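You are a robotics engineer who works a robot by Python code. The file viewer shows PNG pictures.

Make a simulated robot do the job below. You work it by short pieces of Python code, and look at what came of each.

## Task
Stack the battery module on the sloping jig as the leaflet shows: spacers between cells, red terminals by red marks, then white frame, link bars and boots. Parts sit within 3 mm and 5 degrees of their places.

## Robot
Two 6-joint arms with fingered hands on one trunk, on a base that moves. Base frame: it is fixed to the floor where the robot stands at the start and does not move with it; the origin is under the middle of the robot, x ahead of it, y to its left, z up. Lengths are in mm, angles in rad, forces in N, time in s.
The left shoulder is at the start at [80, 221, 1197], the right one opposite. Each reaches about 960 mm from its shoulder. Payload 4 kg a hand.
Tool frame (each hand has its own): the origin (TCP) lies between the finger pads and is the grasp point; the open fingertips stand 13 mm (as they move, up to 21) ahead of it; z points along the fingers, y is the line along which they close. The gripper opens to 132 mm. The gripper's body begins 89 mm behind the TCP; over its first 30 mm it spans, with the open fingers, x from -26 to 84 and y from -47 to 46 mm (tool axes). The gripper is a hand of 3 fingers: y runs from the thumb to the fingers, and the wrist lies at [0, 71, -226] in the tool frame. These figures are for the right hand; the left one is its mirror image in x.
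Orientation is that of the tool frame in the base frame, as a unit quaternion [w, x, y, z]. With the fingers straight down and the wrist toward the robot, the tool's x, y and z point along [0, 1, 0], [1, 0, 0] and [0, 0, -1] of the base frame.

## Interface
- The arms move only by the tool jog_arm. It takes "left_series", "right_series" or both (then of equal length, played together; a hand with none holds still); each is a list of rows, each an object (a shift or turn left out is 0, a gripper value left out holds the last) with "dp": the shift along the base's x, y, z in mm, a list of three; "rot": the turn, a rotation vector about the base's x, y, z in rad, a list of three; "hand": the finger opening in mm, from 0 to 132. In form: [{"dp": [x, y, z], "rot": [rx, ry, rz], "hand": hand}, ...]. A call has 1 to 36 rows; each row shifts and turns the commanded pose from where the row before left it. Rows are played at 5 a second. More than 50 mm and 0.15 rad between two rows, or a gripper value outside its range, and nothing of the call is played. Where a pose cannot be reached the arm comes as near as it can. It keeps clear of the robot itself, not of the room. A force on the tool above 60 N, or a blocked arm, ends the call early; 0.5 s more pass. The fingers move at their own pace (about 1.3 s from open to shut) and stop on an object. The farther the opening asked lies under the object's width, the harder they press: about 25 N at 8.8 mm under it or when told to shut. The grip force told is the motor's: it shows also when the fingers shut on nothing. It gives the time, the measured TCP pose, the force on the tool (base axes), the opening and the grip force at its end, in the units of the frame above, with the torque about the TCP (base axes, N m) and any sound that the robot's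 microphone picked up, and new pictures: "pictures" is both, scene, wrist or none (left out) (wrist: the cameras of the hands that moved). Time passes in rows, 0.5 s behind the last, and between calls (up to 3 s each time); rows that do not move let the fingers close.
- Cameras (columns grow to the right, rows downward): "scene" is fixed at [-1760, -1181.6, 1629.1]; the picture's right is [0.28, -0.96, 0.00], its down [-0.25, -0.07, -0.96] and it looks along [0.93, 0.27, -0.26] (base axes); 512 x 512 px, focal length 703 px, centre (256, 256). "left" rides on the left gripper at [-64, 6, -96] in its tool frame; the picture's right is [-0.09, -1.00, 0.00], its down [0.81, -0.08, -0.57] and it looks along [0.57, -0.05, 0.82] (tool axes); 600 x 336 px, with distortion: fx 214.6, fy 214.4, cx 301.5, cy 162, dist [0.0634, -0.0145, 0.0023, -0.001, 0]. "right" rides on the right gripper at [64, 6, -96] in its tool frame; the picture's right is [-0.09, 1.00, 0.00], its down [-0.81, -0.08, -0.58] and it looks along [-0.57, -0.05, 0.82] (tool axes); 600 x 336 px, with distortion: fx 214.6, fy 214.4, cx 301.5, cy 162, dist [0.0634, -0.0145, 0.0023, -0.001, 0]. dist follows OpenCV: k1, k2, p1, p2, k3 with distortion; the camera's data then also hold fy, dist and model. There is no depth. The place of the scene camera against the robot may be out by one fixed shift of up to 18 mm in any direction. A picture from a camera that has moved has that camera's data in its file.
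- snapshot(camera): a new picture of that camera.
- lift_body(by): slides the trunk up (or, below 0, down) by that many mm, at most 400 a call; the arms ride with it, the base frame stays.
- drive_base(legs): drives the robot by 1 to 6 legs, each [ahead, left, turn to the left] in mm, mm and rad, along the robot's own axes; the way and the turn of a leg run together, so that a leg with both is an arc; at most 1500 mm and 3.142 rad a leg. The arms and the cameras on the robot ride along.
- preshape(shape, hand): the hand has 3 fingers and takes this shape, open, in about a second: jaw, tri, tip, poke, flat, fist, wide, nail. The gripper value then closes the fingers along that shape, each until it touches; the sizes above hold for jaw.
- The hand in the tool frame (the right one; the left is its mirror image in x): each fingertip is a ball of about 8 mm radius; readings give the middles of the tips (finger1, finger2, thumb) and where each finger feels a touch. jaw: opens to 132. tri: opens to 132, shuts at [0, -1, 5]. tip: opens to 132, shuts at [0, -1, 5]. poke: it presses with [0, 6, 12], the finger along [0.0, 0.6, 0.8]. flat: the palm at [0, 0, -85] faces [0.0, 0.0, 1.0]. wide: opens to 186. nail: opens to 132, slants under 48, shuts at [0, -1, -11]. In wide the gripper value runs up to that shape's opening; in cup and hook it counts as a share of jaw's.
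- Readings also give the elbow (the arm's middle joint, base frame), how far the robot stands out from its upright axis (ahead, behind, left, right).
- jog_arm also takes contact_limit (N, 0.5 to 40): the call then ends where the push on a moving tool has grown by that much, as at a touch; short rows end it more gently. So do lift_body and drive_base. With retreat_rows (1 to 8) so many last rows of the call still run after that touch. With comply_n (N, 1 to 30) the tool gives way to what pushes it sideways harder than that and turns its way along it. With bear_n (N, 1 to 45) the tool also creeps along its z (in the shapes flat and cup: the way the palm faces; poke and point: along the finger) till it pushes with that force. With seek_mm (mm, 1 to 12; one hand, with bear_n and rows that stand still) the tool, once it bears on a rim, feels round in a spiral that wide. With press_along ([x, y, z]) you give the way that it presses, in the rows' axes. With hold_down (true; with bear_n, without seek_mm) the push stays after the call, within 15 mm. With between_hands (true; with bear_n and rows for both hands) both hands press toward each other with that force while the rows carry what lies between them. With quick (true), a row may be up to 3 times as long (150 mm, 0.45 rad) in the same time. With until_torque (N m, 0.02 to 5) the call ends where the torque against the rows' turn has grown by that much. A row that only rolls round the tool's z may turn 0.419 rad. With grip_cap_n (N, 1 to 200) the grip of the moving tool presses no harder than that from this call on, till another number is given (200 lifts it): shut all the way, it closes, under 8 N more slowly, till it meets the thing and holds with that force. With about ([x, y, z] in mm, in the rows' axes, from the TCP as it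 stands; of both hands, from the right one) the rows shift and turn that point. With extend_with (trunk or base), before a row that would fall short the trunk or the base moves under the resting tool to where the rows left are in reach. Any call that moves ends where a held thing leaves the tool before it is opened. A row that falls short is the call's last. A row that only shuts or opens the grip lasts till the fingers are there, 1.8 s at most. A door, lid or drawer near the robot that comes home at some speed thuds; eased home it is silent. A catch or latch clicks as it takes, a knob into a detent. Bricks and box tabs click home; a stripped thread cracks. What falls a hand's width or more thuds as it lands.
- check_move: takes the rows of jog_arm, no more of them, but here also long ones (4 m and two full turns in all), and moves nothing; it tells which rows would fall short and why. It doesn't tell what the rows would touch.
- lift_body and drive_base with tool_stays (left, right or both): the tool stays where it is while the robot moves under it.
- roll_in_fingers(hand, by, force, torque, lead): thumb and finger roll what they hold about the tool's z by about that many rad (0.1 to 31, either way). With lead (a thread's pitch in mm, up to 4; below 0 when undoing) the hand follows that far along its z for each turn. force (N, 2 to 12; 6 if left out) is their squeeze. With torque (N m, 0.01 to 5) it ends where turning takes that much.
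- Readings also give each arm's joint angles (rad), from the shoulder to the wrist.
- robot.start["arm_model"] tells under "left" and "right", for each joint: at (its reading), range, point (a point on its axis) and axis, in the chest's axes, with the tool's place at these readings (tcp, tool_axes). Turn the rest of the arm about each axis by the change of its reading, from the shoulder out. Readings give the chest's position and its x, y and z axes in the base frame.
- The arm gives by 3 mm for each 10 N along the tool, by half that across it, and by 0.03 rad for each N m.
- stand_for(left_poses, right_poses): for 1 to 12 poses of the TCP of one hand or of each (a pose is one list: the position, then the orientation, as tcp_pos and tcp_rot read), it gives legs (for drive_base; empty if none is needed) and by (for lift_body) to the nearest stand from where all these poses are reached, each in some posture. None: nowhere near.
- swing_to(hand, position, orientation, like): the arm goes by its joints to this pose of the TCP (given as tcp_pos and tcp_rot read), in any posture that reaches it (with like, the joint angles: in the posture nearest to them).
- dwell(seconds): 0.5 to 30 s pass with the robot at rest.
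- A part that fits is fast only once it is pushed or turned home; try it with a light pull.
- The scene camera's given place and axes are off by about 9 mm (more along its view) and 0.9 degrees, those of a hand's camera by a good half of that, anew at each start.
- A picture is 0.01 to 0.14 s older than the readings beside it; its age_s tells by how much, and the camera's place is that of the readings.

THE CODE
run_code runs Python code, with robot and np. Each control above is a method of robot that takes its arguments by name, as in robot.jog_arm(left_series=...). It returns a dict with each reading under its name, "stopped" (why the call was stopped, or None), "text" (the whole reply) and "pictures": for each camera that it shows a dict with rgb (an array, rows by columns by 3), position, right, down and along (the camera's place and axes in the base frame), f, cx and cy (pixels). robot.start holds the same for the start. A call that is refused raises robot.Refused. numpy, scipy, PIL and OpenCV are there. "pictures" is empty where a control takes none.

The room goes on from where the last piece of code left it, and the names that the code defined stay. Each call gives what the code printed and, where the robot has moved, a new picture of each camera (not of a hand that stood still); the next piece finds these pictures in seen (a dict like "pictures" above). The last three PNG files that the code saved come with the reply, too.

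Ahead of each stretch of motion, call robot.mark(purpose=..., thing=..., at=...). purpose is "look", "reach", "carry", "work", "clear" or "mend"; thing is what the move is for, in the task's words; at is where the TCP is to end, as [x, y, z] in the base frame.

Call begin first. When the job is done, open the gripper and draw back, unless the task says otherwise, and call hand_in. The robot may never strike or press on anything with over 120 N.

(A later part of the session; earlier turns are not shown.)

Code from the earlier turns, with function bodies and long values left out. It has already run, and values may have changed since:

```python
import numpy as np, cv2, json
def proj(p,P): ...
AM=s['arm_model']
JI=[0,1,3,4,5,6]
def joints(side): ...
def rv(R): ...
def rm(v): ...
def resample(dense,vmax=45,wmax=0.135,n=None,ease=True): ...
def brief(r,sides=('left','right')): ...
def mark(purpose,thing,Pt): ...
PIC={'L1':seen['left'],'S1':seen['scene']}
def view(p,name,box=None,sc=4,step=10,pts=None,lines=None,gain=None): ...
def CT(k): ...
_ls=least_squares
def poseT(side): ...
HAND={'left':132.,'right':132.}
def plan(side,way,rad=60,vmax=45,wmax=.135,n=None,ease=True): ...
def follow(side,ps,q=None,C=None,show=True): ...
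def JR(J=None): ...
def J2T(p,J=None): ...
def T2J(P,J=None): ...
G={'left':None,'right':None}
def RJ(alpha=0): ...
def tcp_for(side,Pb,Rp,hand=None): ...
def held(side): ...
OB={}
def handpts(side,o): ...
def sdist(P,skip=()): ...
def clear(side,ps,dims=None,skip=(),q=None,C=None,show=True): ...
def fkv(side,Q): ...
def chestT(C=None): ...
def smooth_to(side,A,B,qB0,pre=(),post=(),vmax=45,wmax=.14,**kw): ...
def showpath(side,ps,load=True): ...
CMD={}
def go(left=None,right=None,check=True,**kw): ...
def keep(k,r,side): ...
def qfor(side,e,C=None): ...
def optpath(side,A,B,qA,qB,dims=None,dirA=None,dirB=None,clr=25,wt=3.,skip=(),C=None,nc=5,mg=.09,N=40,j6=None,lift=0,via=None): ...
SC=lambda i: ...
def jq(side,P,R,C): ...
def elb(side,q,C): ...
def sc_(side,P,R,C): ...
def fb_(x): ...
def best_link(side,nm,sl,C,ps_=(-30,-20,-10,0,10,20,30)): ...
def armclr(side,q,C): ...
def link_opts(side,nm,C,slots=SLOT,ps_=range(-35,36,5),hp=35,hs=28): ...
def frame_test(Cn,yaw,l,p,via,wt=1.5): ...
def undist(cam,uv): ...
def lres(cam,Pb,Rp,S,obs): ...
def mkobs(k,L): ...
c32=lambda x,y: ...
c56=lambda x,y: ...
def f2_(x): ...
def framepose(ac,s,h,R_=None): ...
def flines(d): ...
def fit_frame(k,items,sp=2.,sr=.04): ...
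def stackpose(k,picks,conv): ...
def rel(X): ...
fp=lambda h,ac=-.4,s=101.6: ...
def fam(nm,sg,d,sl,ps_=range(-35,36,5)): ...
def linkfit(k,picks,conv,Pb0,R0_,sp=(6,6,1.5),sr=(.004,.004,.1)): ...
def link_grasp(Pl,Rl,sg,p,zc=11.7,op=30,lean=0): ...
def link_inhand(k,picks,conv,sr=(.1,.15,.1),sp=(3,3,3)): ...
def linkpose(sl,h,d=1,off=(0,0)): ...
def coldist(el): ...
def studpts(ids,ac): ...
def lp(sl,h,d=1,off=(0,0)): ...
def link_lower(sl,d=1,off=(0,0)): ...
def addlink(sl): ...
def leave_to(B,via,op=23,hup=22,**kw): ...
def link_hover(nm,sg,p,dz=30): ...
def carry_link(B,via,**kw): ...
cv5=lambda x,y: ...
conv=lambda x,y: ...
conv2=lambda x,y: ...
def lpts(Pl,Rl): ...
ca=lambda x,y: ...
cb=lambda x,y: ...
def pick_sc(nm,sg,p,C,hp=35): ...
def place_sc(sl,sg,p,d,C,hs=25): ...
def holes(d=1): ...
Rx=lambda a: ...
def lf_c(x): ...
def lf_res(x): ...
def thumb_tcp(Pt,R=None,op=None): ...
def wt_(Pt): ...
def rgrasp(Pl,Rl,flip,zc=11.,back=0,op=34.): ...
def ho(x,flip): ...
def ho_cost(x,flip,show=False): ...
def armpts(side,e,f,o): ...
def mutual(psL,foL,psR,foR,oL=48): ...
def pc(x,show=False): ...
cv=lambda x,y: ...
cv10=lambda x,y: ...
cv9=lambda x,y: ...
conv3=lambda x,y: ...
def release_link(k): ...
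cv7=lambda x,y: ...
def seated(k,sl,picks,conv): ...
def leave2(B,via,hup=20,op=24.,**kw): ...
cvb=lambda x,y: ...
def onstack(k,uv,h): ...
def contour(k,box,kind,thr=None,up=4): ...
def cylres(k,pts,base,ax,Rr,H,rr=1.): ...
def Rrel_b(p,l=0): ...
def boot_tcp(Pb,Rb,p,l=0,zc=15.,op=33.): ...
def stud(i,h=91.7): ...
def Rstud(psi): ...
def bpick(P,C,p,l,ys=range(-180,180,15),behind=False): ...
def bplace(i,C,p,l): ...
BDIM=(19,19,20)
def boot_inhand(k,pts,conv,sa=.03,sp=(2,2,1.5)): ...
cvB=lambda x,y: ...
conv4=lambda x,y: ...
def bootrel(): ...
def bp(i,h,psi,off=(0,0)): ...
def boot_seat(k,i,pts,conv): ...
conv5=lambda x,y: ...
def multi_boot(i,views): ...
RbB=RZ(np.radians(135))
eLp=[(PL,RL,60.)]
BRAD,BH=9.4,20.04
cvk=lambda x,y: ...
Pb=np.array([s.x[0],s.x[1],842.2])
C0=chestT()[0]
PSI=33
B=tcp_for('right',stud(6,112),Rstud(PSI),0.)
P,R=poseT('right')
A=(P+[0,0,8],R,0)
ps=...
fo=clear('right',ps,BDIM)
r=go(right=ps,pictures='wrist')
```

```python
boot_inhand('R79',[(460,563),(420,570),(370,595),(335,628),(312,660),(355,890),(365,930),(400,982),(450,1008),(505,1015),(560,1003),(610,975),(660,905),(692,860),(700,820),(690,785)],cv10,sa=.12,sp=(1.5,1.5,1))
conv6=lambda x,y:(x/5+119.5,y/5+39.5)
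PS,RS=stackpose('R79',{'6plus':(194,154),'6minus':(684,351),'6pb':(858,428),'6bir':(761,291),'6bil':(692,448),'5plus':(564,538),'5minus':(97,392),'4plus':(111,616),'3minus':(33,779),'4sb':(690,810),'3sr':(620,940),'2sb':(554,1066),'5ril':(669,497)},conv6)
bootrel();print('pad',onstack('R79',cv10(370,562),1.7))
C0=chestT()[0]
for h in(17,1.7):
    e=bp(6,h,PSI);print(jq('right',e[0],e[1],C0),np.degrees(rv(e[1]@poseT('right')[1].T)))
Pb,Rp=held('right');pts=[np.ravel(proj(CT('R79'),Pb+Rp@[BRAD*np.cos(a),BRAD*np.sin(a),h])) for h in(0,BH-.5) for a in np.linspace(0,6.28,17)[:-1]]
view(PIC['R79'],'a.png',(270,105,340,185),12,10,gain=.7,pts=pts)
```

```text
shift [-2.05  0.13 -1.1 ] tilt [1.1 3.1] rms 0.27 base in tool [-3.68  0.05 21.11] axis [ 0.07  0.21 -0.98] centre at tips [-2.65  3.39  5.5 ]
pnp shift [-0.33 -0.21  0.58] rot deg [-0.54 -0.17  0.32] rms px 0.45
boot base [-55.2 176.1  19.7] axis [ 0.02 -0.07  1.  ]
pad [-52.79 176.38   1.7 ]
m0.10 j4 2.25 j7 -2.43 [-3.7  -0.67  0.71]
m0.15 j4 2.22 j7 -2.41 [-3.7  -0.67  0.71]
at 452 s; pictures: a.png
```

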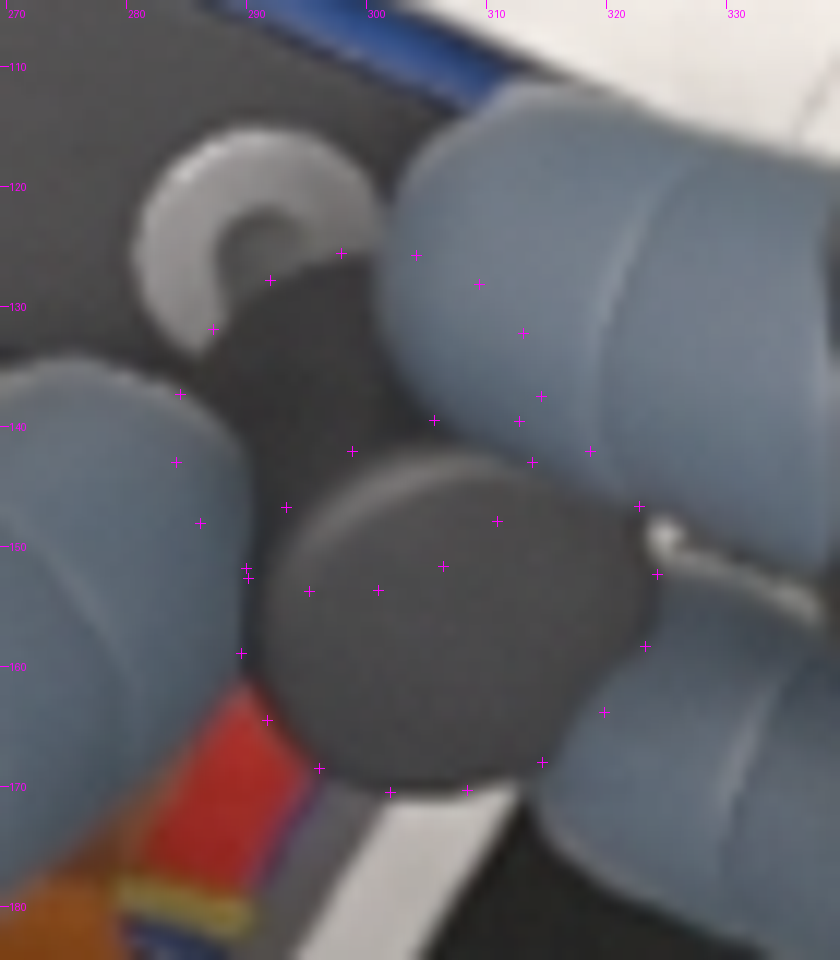

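```python
c=[cv10(*u) for u in[(460,563),(420,570),(370,595),(335,628),(312,660),(355,890),(365,930),(400,982),(450,1008),(505,1015),(560,1005),(585,995),(700,830),(692,785)]]
P,R=poseT('right');T3=np.array([[6.1,8.0,4.1],[-8.0,11.4,5.1],[-1.0,-5.8,4.3]]);T3=(T3+np.array([[6.8,9.4,5.7],[-7.0,11.4,5.5],[-1.5,-4.0,2.9]]))/2
b0,A0=G['right']
def f(x):
    b=b0+x[:3];A=A0@rm([x[3],x[4],0]);ax=A[:,2];X=T3-b;rad=np.linalg.norm(X-(X@ax)[:,None]*ax,axis=1)
    return np.r_[cylres('R79',c,P+R@b,R@ax,BRAD,BH)/.15,(rad-BRAD)/.7,(b[2]-19.3)/1.2,x[3:]/.15]
s=_ls(f,np.zeros(5),x_scale=[1,1,1,.05,.05]);G['right']=(b0+s.x[:3],A0@rm([s.x[3],s.x[4],0]));print(G['right'][0],G['right'][1][:,2],s.fun.round(1))
bootrel()
for h in(17,1.7):
    e=bp(6,h,PSI);print(jq('right',e[0],e[1],C0),np.degrees(rv(e[1]@poseT('right')[1].T)))
Pb,Rp=held('right');pts=[np.ravel(proj(CT('R79'),Pb+Rp@[BRAD*np.cos(a),BRAD*np.sin(a),h])) for h in(0,BH-.5) for a in np.linspace(0,6.28,17)[:-1]]
view(PIC['R79'],'a.png',(270,105,340,185),12,10,gain=.7,pts=pts)
```

```text
[-3.23  0.18 20.45] [ 0.05  0.22 -0.98] [ 0.2  0.1 -0.3 -0.5  0.4 -1.7 -0.2  1.2  0.8  0.2 -0.5 -0.9 -0.7 -0.1  1.1 -0.3 -1.   1.   0.  -0.1]
boot base [-55.  176.4  20.4] axis [ 0.   -0.06  1.  ]
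m0.12 j4 2.25 j7 -2.43 [-3.09  0.15  0.43]
m0.16 j4 2.22 j7 -2.41 [-3.09  0.15  0.43]
at 452 s; pictures: a.png
```

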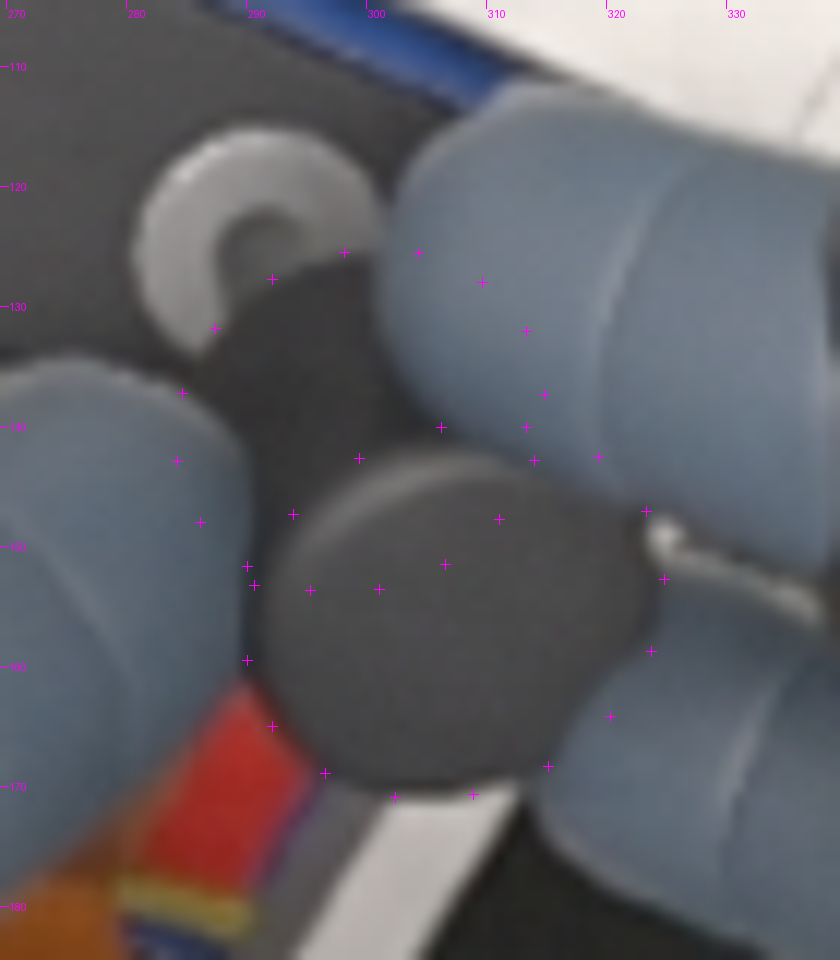

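```python
CMD.pop('right',None)
ps=plan('right',[bp(6,17.5,PSI,(-.2,-.3)),bp(6,-1,PSI,(-.2,-.3))],1.5,3,.03,ease=False)
showpath('right',ps);clear('right',ps,skip=('stack','studs','frameS'))
mark('carry','black boot',ps[-1][0])
r=go(right=ps,contact_limit=4,comply_n=1.5,pictures='wrist');keep('R80',r,'right')
bootrel()
print([l for l in r['text'].split('\n') if 'right_fingertips' in l or 'heard' in l])
view(PIC['R80'],'a.png',(235,80,385,210),7,10,gain=.7)
```

```text
531,-77,1059 t19; 532,-77,1057 t21; 532,-78,1054 t21; 532,-80,1051 t21; 532,-81,1048 t21; 532,-82,1046 t21; 532,-83,1043 t21; 532,-84,1040 t21
right rows 8 worst margin (np.float64(0.11), 1) maxerr 0.0 q end [-1.52 -0.44  0.    2.22 -0.44 -1.84 -2.41] elbow [ 492. -345. 1229.] min elbow z 1226
h19:barS m0.13 | h16:barS m0.11 | h14:barS m0.12 | h12:barS m0.13 | h9:barS m0.14 | h8:barS m0.15 | h6:barS m0.16 | h5:barS m0.17
right T [ 533.1  -82.2 1040.4] z [-0.151, -0.494, -0.856] y [-0.815, -0.429, 0.391] F [ 0.4 -0.1  3. ] open 9.3 grip 9.8 q [-1.52 -0.44  0.    2.22 -0.44 -1.85 -2.41] touch [[5.9, 7.3, 4.9], [-8.2, 11.6, 5.3], [-1.2, -4.5, 3.3]]
t 454.5 base [333.3, -252.8, -0.657] chest [336.4, -254.3, 1584.0] stopped stopped in row 8 (right hand): the force on the tool changed by as much as was asked; the commanded pose now lies on the row's line, as far along as the tool got
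  >> right joints allow a turn about the tool's z of: [0.175, -0.524]
  >> stops so far: 1
  >> stopped in row 8 (right hand): the force on the tool changed by as much as was asked; the commanded pose now lies on the row's line, as far along as the tool got
boot base [-53.1 175.5   2.1] axis [ 0.01 -0.    1.  ]
['right_fingertips: [[11.3, 10.3, 5.1], [-12.1, 14.8, 4.3], [0.5, -10.7, 2.9]]']
at 455 s; pictures: scene, right, a.png
```

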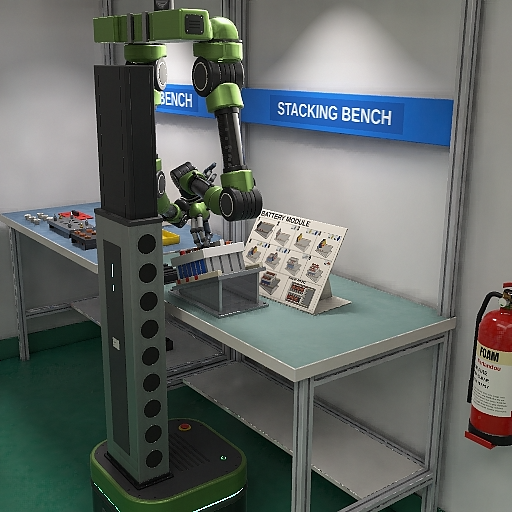

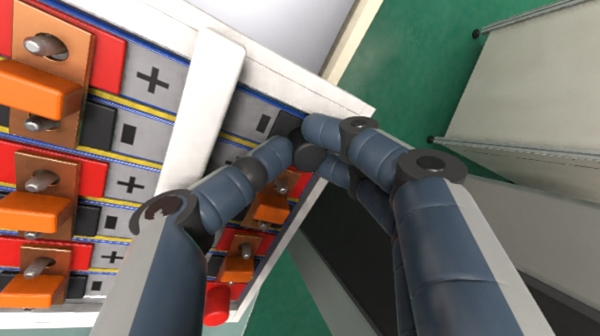

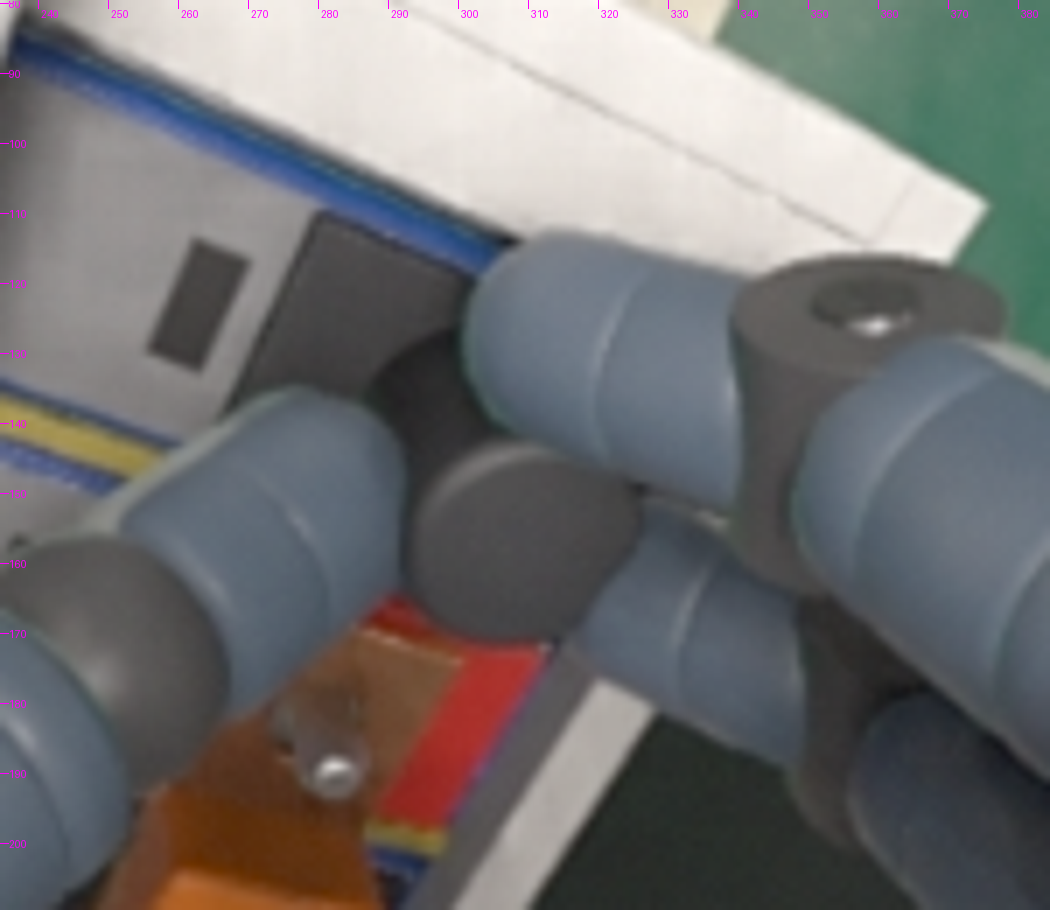

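```python
CMD.pop('right',None);mark('clear','black boot',poseT('right')[0])
r=robot.jog_arm(right_series=[{'hand':23}],grip_cap_n=15,pictures='wrist');brief(r,['right']);HAND['right']=23.;keep('R81',r,'right')
print([l for l in r['text'].split('\n') if 'right_fingertips' in l or 'right_touch' in l])
view(PIC['R81'],'a.png',(235,80,385,210),7,10,gain=.7)
```

```text
right T [ 533.1  -84.  1041.4] z [-0.15, -0.497, -0.854] y [-0.816, -0.426, 0.392] F [-1.4  0.5  1.3] open 24.8 grip 0.0 q [-1.52 -0.44  0.    2.22 -0.45 -1.84 -2.41] touch [None, None, [4.2, -43.5, -15.2]]
t 456.2 base [333.3, -252.8, -0.657] chest [335.7, -253.9, 1584.0] stopped None
  >> right joints allow a turn about the tool's z of: [0.175, -0.524]
  >> stops so far: 1
['right_fingertips: [[11.6, 20.0, 5.0], [-12.2, 20.3, 4.8], [-0.3, -20.5, 4.6]]', 'right_touch: [-, -, [4.2, -43.5, -15.2]]']
at 456 s; pictures: scene, right, a.png
```

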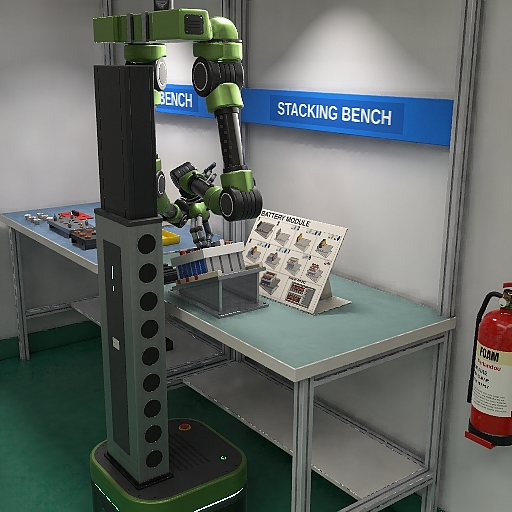

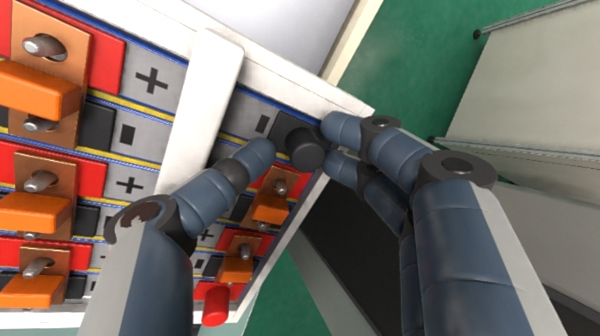

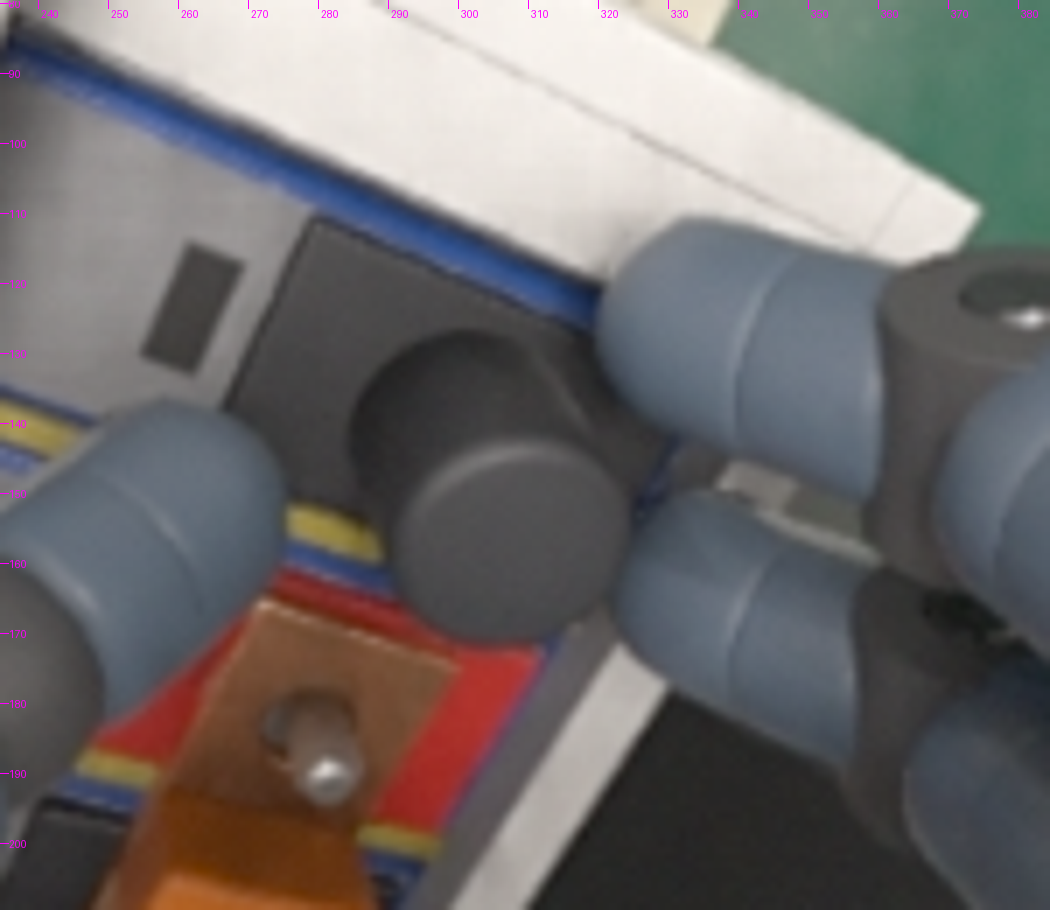

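```python
OB['bootBs']=(stud(6,101.7),RJ(),np.array([9.5,9.5,10.]))
CMD.pop('right',None);P,R=poseT('right');M=JR()
ps=[(P+M@[a,0,h],R,23.) for a,h in((-1.2,3),(-2,11),(-2,20),(-2,26))]
follow('right',ps)
mark('clear','black boot',ps[-1][0])
r=go(right=ps,pictures='wrist');keep('R82',r,'right')
view(PIC['R82'],'a.png',(255,90,335,170),12,10,gain=.7)
view(PIC['R82'],'b.png',(0,0,380,320),3,20)
```

```text
right rows 4 worst margin (np.float64(0.08), 3) maxerr 0.0 q end [-1.53 -0.4   0.    2.27 -0.45 -1.92 -2.45] elbow [ 492. -329. 1224.] min elbow z 1224
right T [ 531.   -72.7 1064.3] z [-0.152, -0.495, -0.855] y [-0.815, -0.426, 0.392] F [ 0.5 -0.1  0.2] open 22.5 grip 0.0 q [-1.54 -0.4   0.    2.27 -0.46 -1.93 -2.44] touch None
t 457.5 base [333.3, -252.8, -0.657] chest [336.3, -254.1, 1584.0] stopped None
  >> right joints allow a turn about the tool's z of: [0.175, -0.524]
  >> stops so far: 1
  err right [-0.7  0.2 -2.9] [-0.08  0.03 -0.01]
at 458 s; pictures: scene, right, a.png, b.png
```

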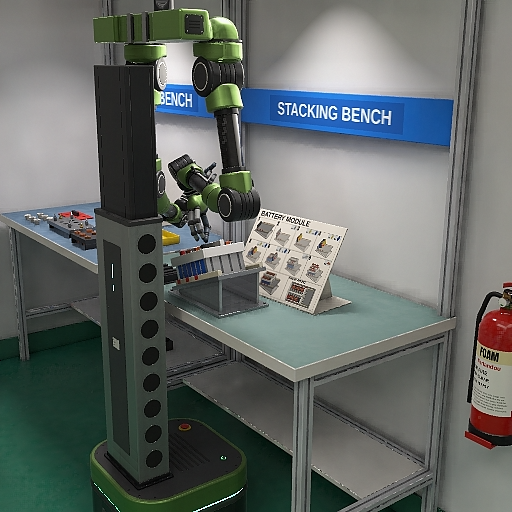

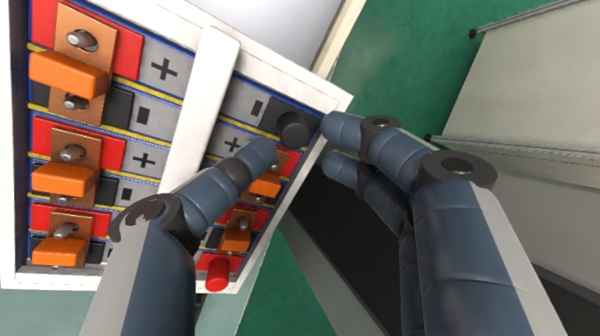

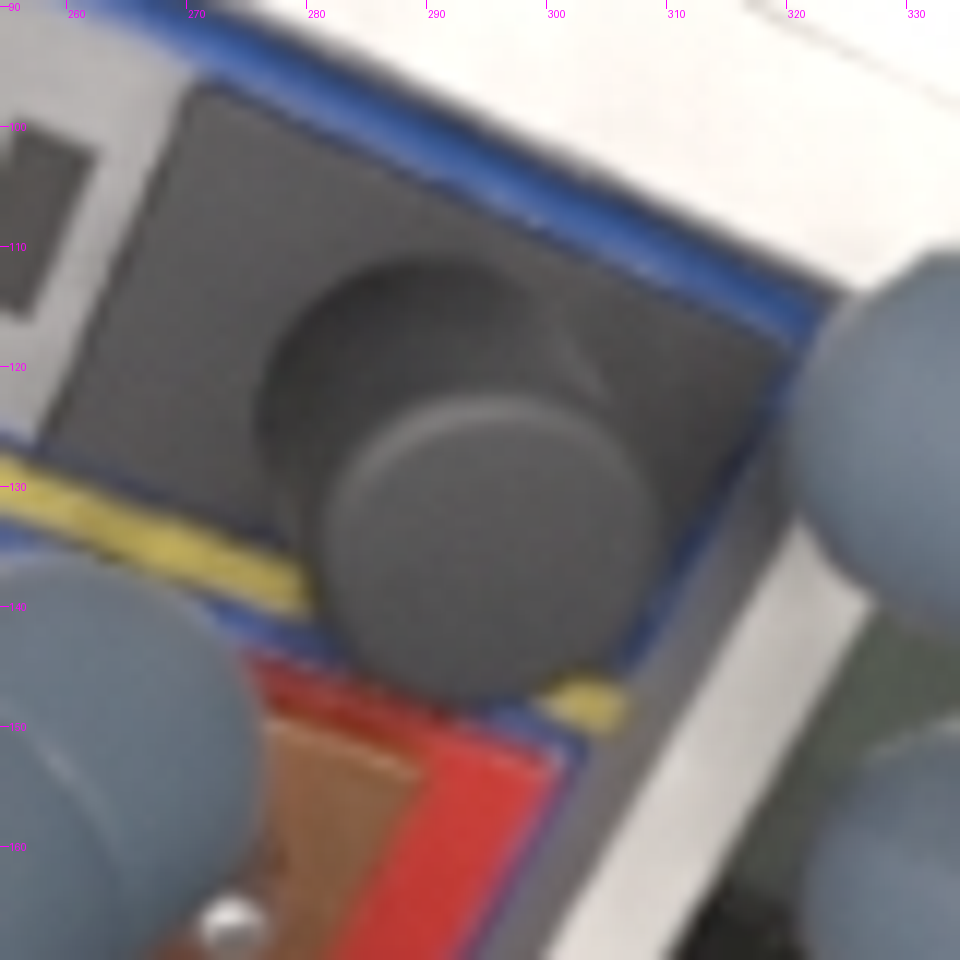

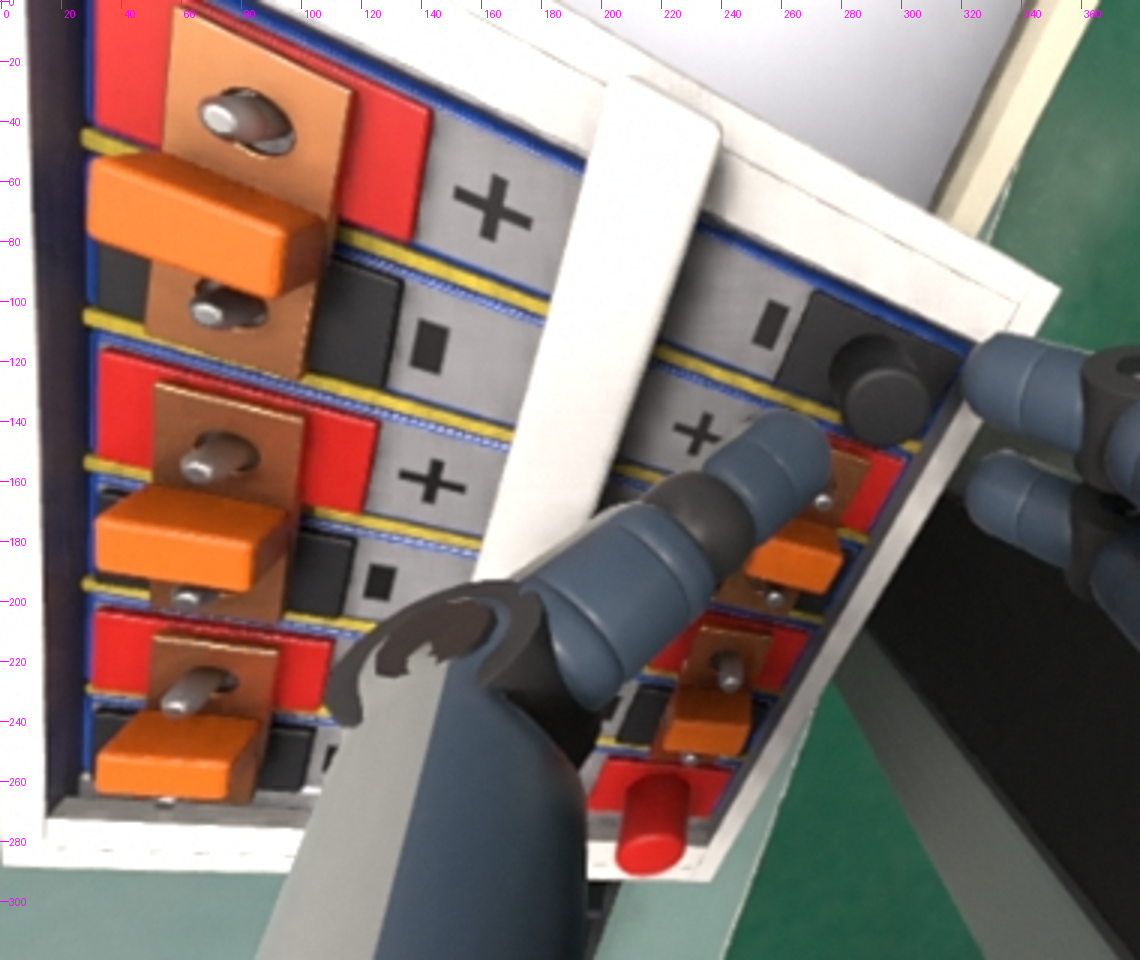

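```python
C0=chestT()[0];q0=joints('right');P,R=poseT('right')
KP=np.array([J2T([a,s,h]) for a,s,h in [(-52.5,SC(1),105),(-52.5,SC(6),105),(-52.5,SC(6),92),(-52.5,71,100),(-52.5,131,100),(52.5,41,100),(52.5,101,100),(52.5,161,100),(-83,-5,95),(83,-5,95),(-83,212,95),(83,212,95)]])
Hh=handpts('right',120);cp=np.array([64,6,-96.]);ca=np.array([[-.09,1,0],[-.81,-.08,-.58],[-.57,-.05,.82]])
def vis(Pc,Rc_):
    X=(KP-Pc)@Rc_-cp;Y=X@ca.T;uv=Y[:,:2]/Y[:,2:]*214.5+[301,162];ok_=(Y[:,2]>0)&(uv[:,0]>15)&(uv[:,0]<585)&(uv[:,1]>8)&(uv[:,1]<328)
    D=X/np.linalg.norm(X,axis=1)[:,None];Hf=Hh[:36];V=Hf[:,:3]-cp;t=D@V.T;dd=np.sqrt(np.maximum(0,(V**2).sum(1)[None]-t**2))-Hf[:,3]
    return ok_&(dd.min(1)>1)
rng=np.random.default_rng(1);best=[]
Q=q0[JI]+rng.normal(0,1,(6000,6))*[.3,.2,.2,.35,.25,.35];rg=np.array(AM['right']['range'])[JI]
Q=Q[np.minimum(Q-rg[:,0],rg[:,1]-Q).min(1)>.12];p_,R_,el_,wr_=fkv('right',Q);cd=coldist(el_)
for i in range(len(Q)):
    Pc=p_[i]+C0
    if Pc[2]<1110 or cd[i]<115: continue
    v_=vis(Pc,R_[i])
    if v_.sum()<11 or not v_[:8].all(): continue
    dm=(sdist(Pc+Hh[:,:3]@R_[i].T,())[0]-Hh[:,3]).min()
    if dm<75: continue
    cam_=Pc+R_[i]@cp;dv=cam_-KP[1];ang=np.degrees(np.arccos(dv@JR()[:,2]/np.linalg.norm(dv)))
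    best.append((np.linalg.norm(Q[i]-q0[JI])+np.linalg.norm(Pc-P)/250-.15*v_.sum()-min(ang,40)/80,Pc,R_[i],Q[i],dm,v_.sum(),ang))
best.sort(key=lambda x:x[0])
for b in best[:6]: print('%.2f'%b[0],b[1].round(),b[2][:,2].round(2),b[3].round(2),round(b[4]),b[5],round(b[6]))
```

```text
-1.12 [ 628.   -2. 1115.] [-0.09 -0.24 -0.97] [-1.21 -0.28  2.35 -0.43 -1.74 -2.65] 81 11 36
-1.10 [ 612.  -19. 1122.] [ 0.11 -0.46 -0.88] [-1.45 -0.25  2.3  -0.67 -1.87 -2.77] 83 11 27
-1.08 [ 592.   16. 1125.] [ 0.09 -0.33 -0.94] [-1.5  -0.24  2.33 -0.59 -1.8  -2.71] 95 11 24
-0.89 [ 621.   40. 1116.] [ 0.14 -0.38 -0.91] [-1.43 -0.16  2.21 -0.58 -1.76 -2.83] 92 11 30
-0.83 [ 608.   23. 1125.] [ 0.32 -0.35 -0.88] [-1.63 -0.24  2.25 -0.85 -1.76 -2.68] 84 11 21
at 458 s; pictures: none, as the robot has not moved
```

```python
B=(best[0][1]+[0,0,10],best[0][2],120.);CMD.pop('right',None);HAND['right']=23.
d=optpath('right',(P,R,23.),B,q0,qfor('right',B),dirA=M@[.3,0,1],clr=35,wt=0,nc=3)
ps=resample(d,32,.12);showpath('right',ps,False);fo=clear('right',ps)
PL,RL=poseT('left');eLp=[(PL,RL,60.)];md=mutual(eLp,follow('left',eLp,show=False),ps,fo,60);print(md)
if min(md)>30:
    mark('clear','battery module',B[0])
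    r=go(right=ps,grip_cap_n=200,pictures='both');keep('R83',r,'right')
    view(PIC['R83'],'a.png',(200,0,600,336),3,20)
    PIC['S95']=r['pictures']['scene'];view(PIC['S95'],'b.png',(160,220,300,330),8,20)
```

```text
535,-68,1072 t28; 557,-52,1086 t24; 580,-36,1098 t21; 603,-20,1110 t18; 620,-8,1119 t16; 628,-2,1124 t15
right rows 6 worst margin (np.float64(0.12), 0) maxerr 0.0 q end [-1.21 -0.26  0.    2.38 -0.43 -1.77 -2.67] elbow [ 477. -275. 1212.] min elbow z 1212
h19:barS m0.12 | h33:barS m0.16 | h58:barS m0.18 | h74:barS m0.20 | h85:barS m0.19 | h90:barS m0.19
[132, 133, 135, 141, 146, 149]
right T [ 630.7   -3.7 1123.2] z [-0.084, -0.234, -0.969] y [-0.861, -0.472, 0.189] F [ 0.4 -0.4 -0.3] open 119.4 grip 0.0 q [-1.21 -0.27  0.    2.38 -0.43 -1.77 -2.67] touch None
t 459.3 base [333.3, -252.8, -0.657] chest [336.5, -254.0, 1584.0] stopped None
  >> right joints allow a turn about the tool's z of: [0.524, -0.349]
  >> stops so far: 1
  err right [ 2.1 -0.8 -1.1] [ 0.17 -0.14 -0.08]
at 459 s; pictures: scene, right, a.png, b.png
```

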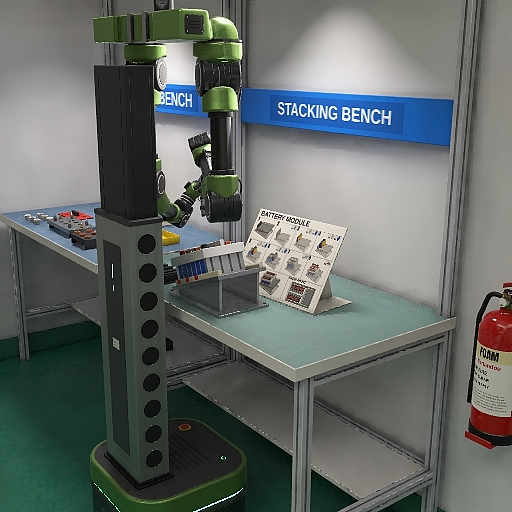

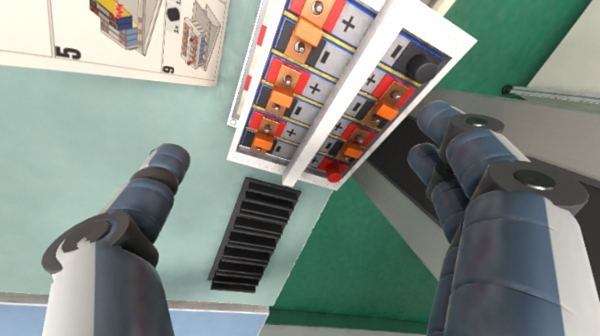

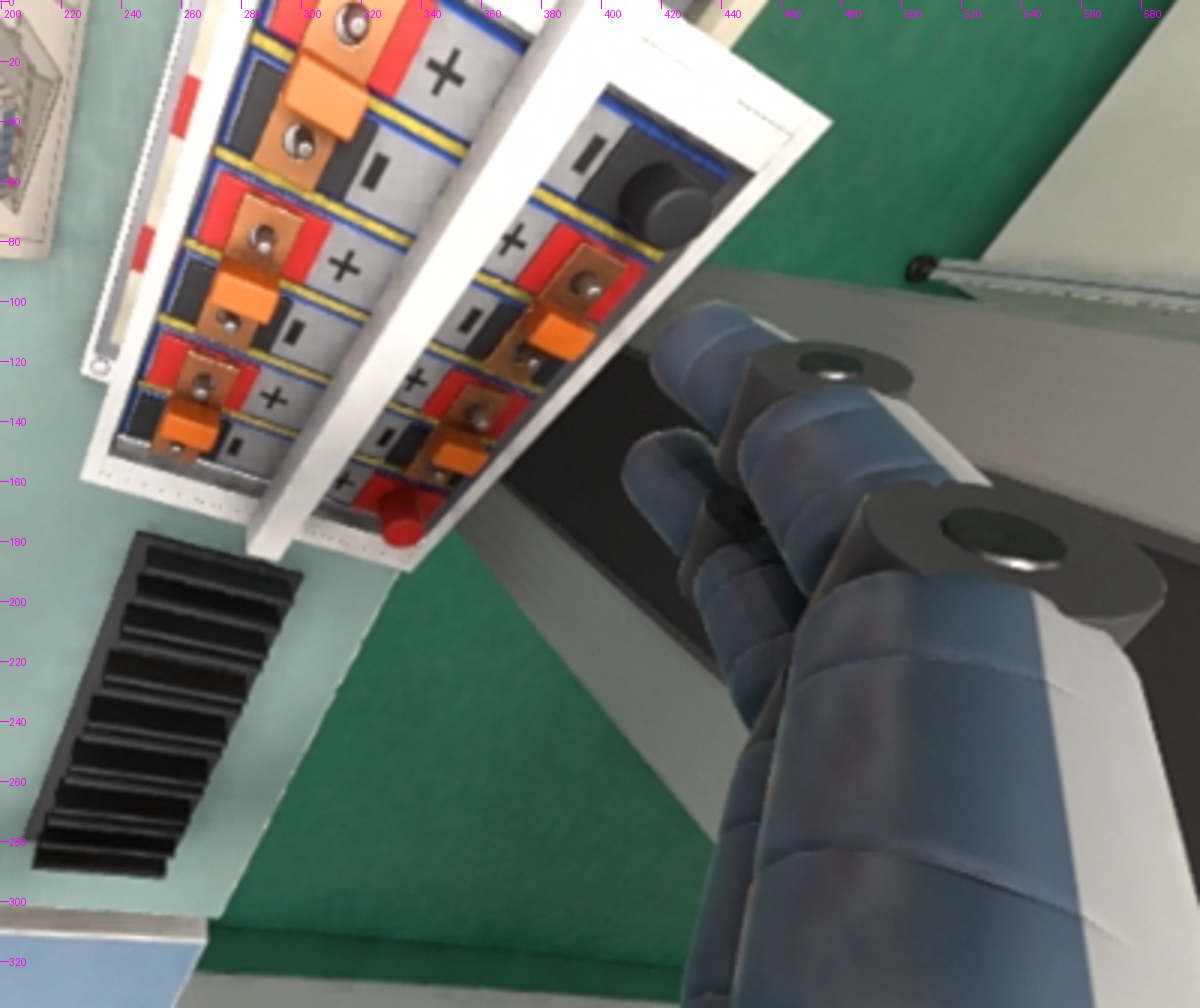

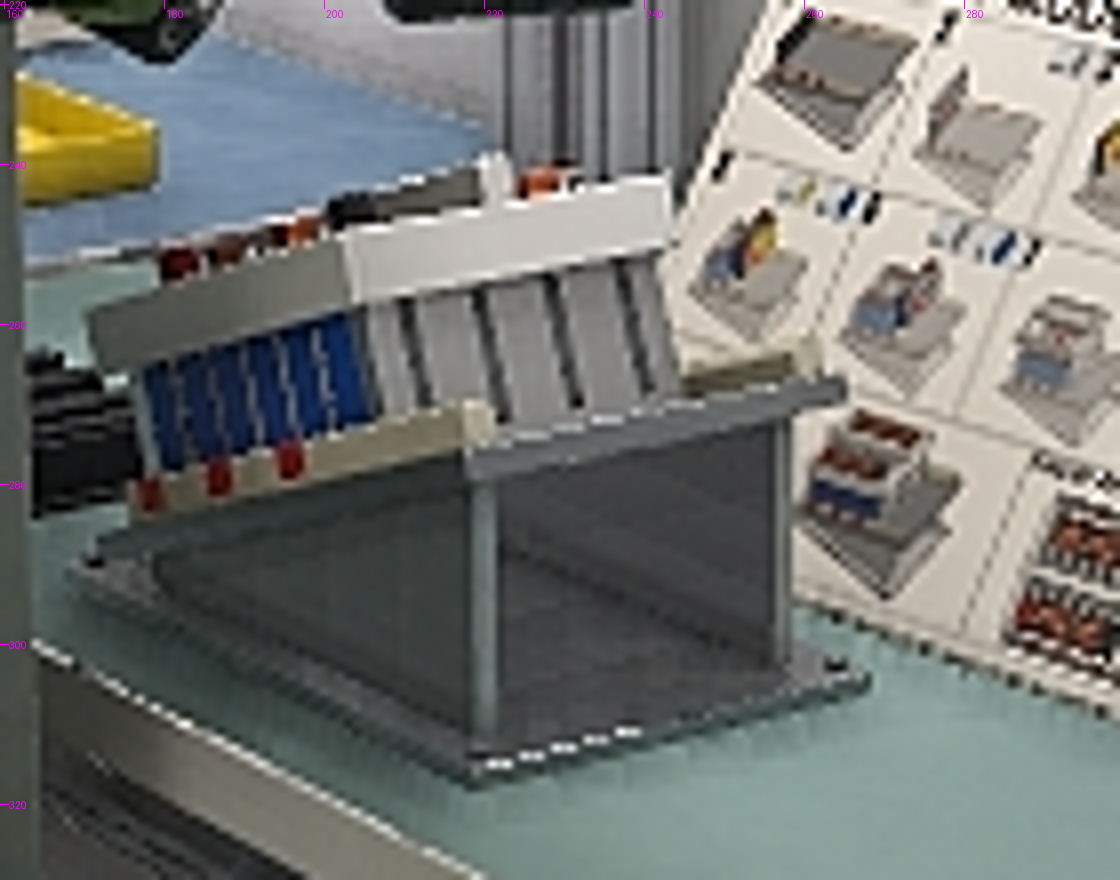

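```python
view(PIC['R83'],'a.png',(220,0,360,200),6,20)
view(PIC['R83'],'b.png',(310,0,490,200),6,20,gain=.8)
view(PIC['R82'],'c.png',(180,20,360,310),4,20)
```

```text
at 459 s; pictures: a.png, b.png, c.png
```

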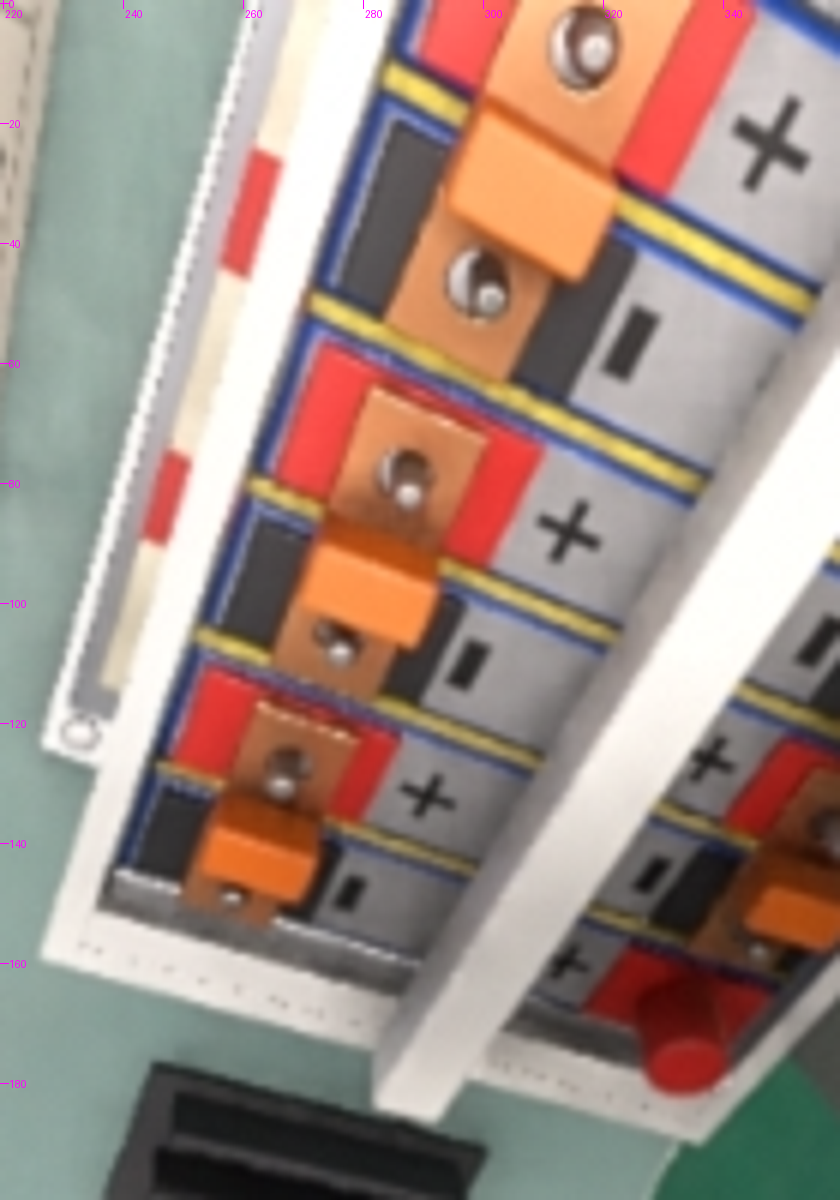

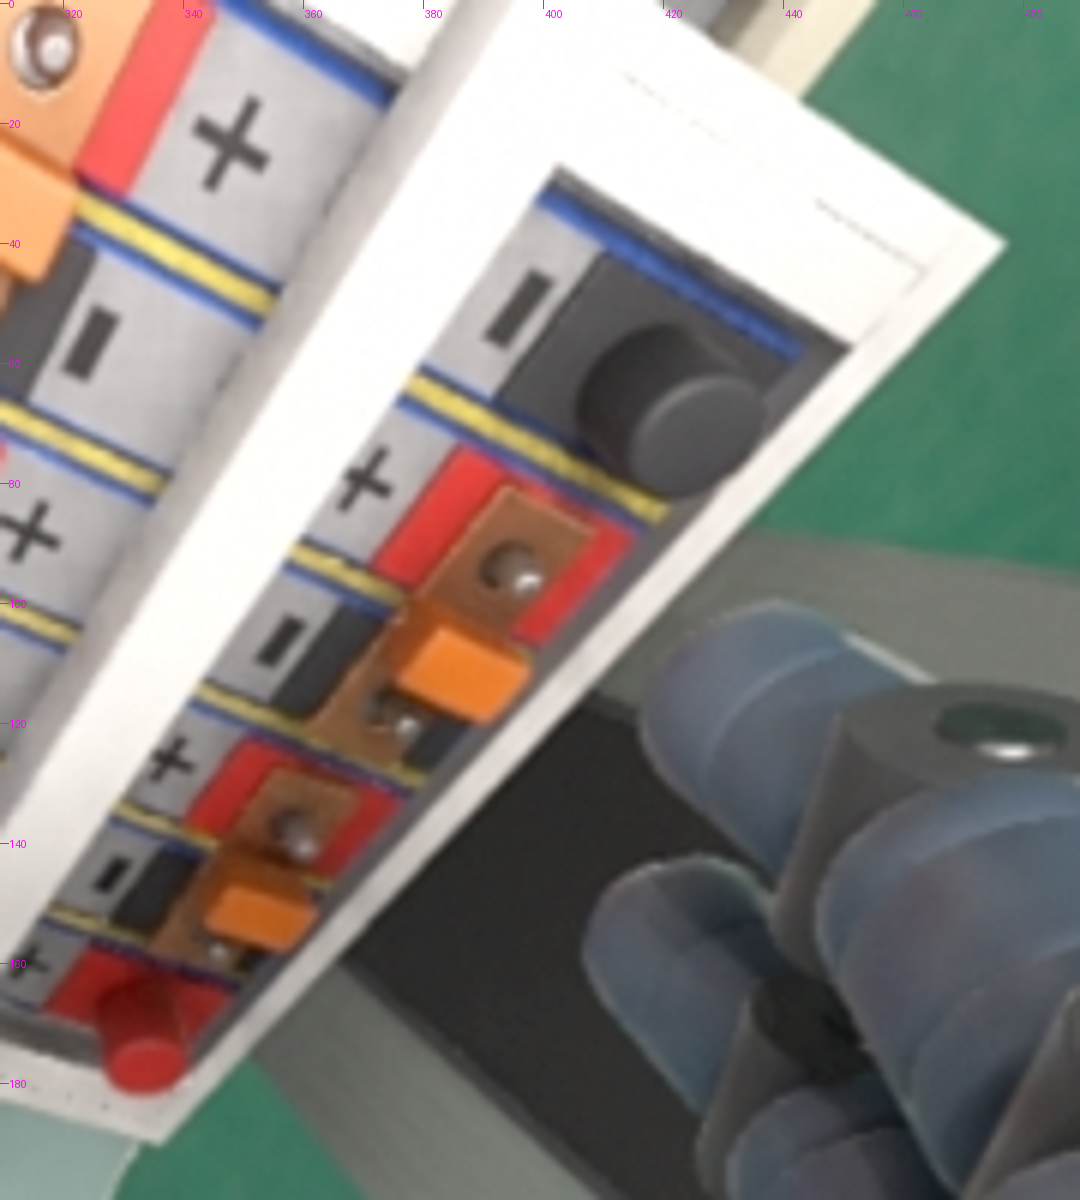

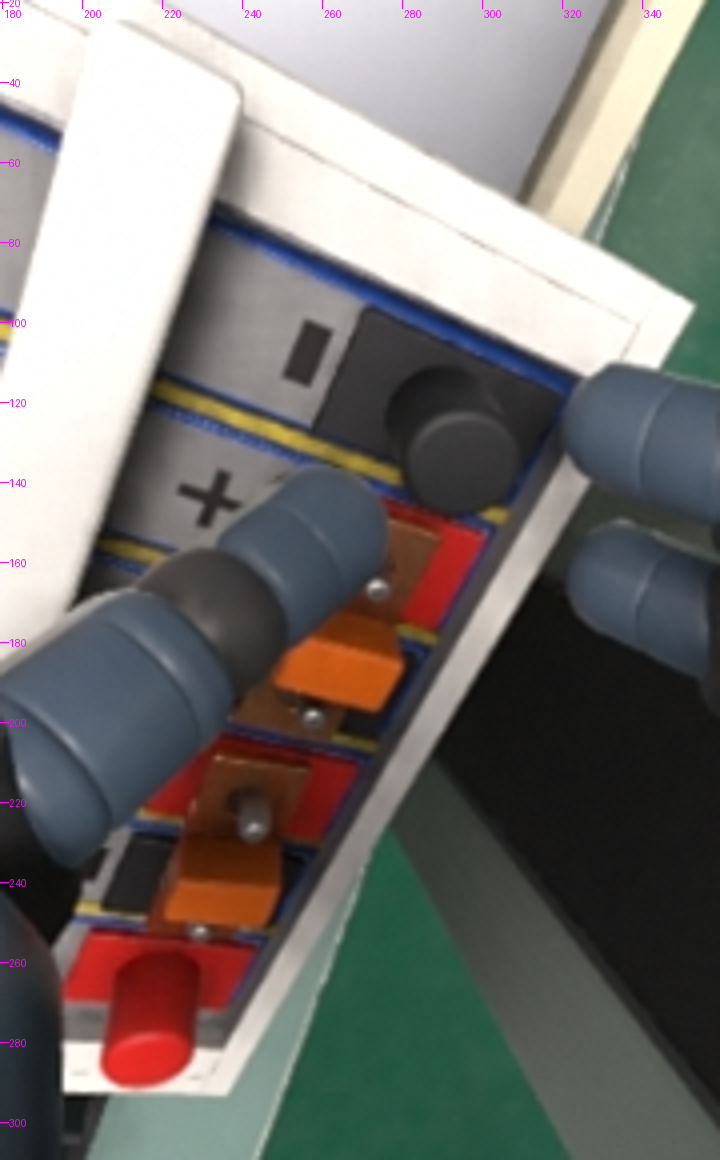

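```python
from PIL import Image
import numpy as np
outs={}
for cam in ['scene','right','left']:
    try:
        r=robot.snapshot(camera=cam)
        p=r['pictures'][cam]
        outs[cam]=p
        im=Image.fromarray(np.asarray(p['rgb']).astype(np.uint8))
        im=im.resize((im.width*2,im.height*2),Image.LANCZOS)
        im.save(f'final_{cam}.png')
        print(cam, p['position'], p['along'])
    except Exception as e:
        print(cam,'err',repr(e))
import inspect
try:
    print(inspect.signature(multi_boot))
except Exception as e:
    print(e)
```

```text
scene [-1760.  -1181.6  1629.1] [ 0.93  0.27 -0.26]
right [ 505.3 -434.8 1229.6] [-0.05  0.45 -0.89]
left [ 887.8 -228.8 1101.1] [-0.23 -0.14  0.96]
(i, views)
at 459 s; pictures: final_scene.png, final_right.png, final_left.png
```

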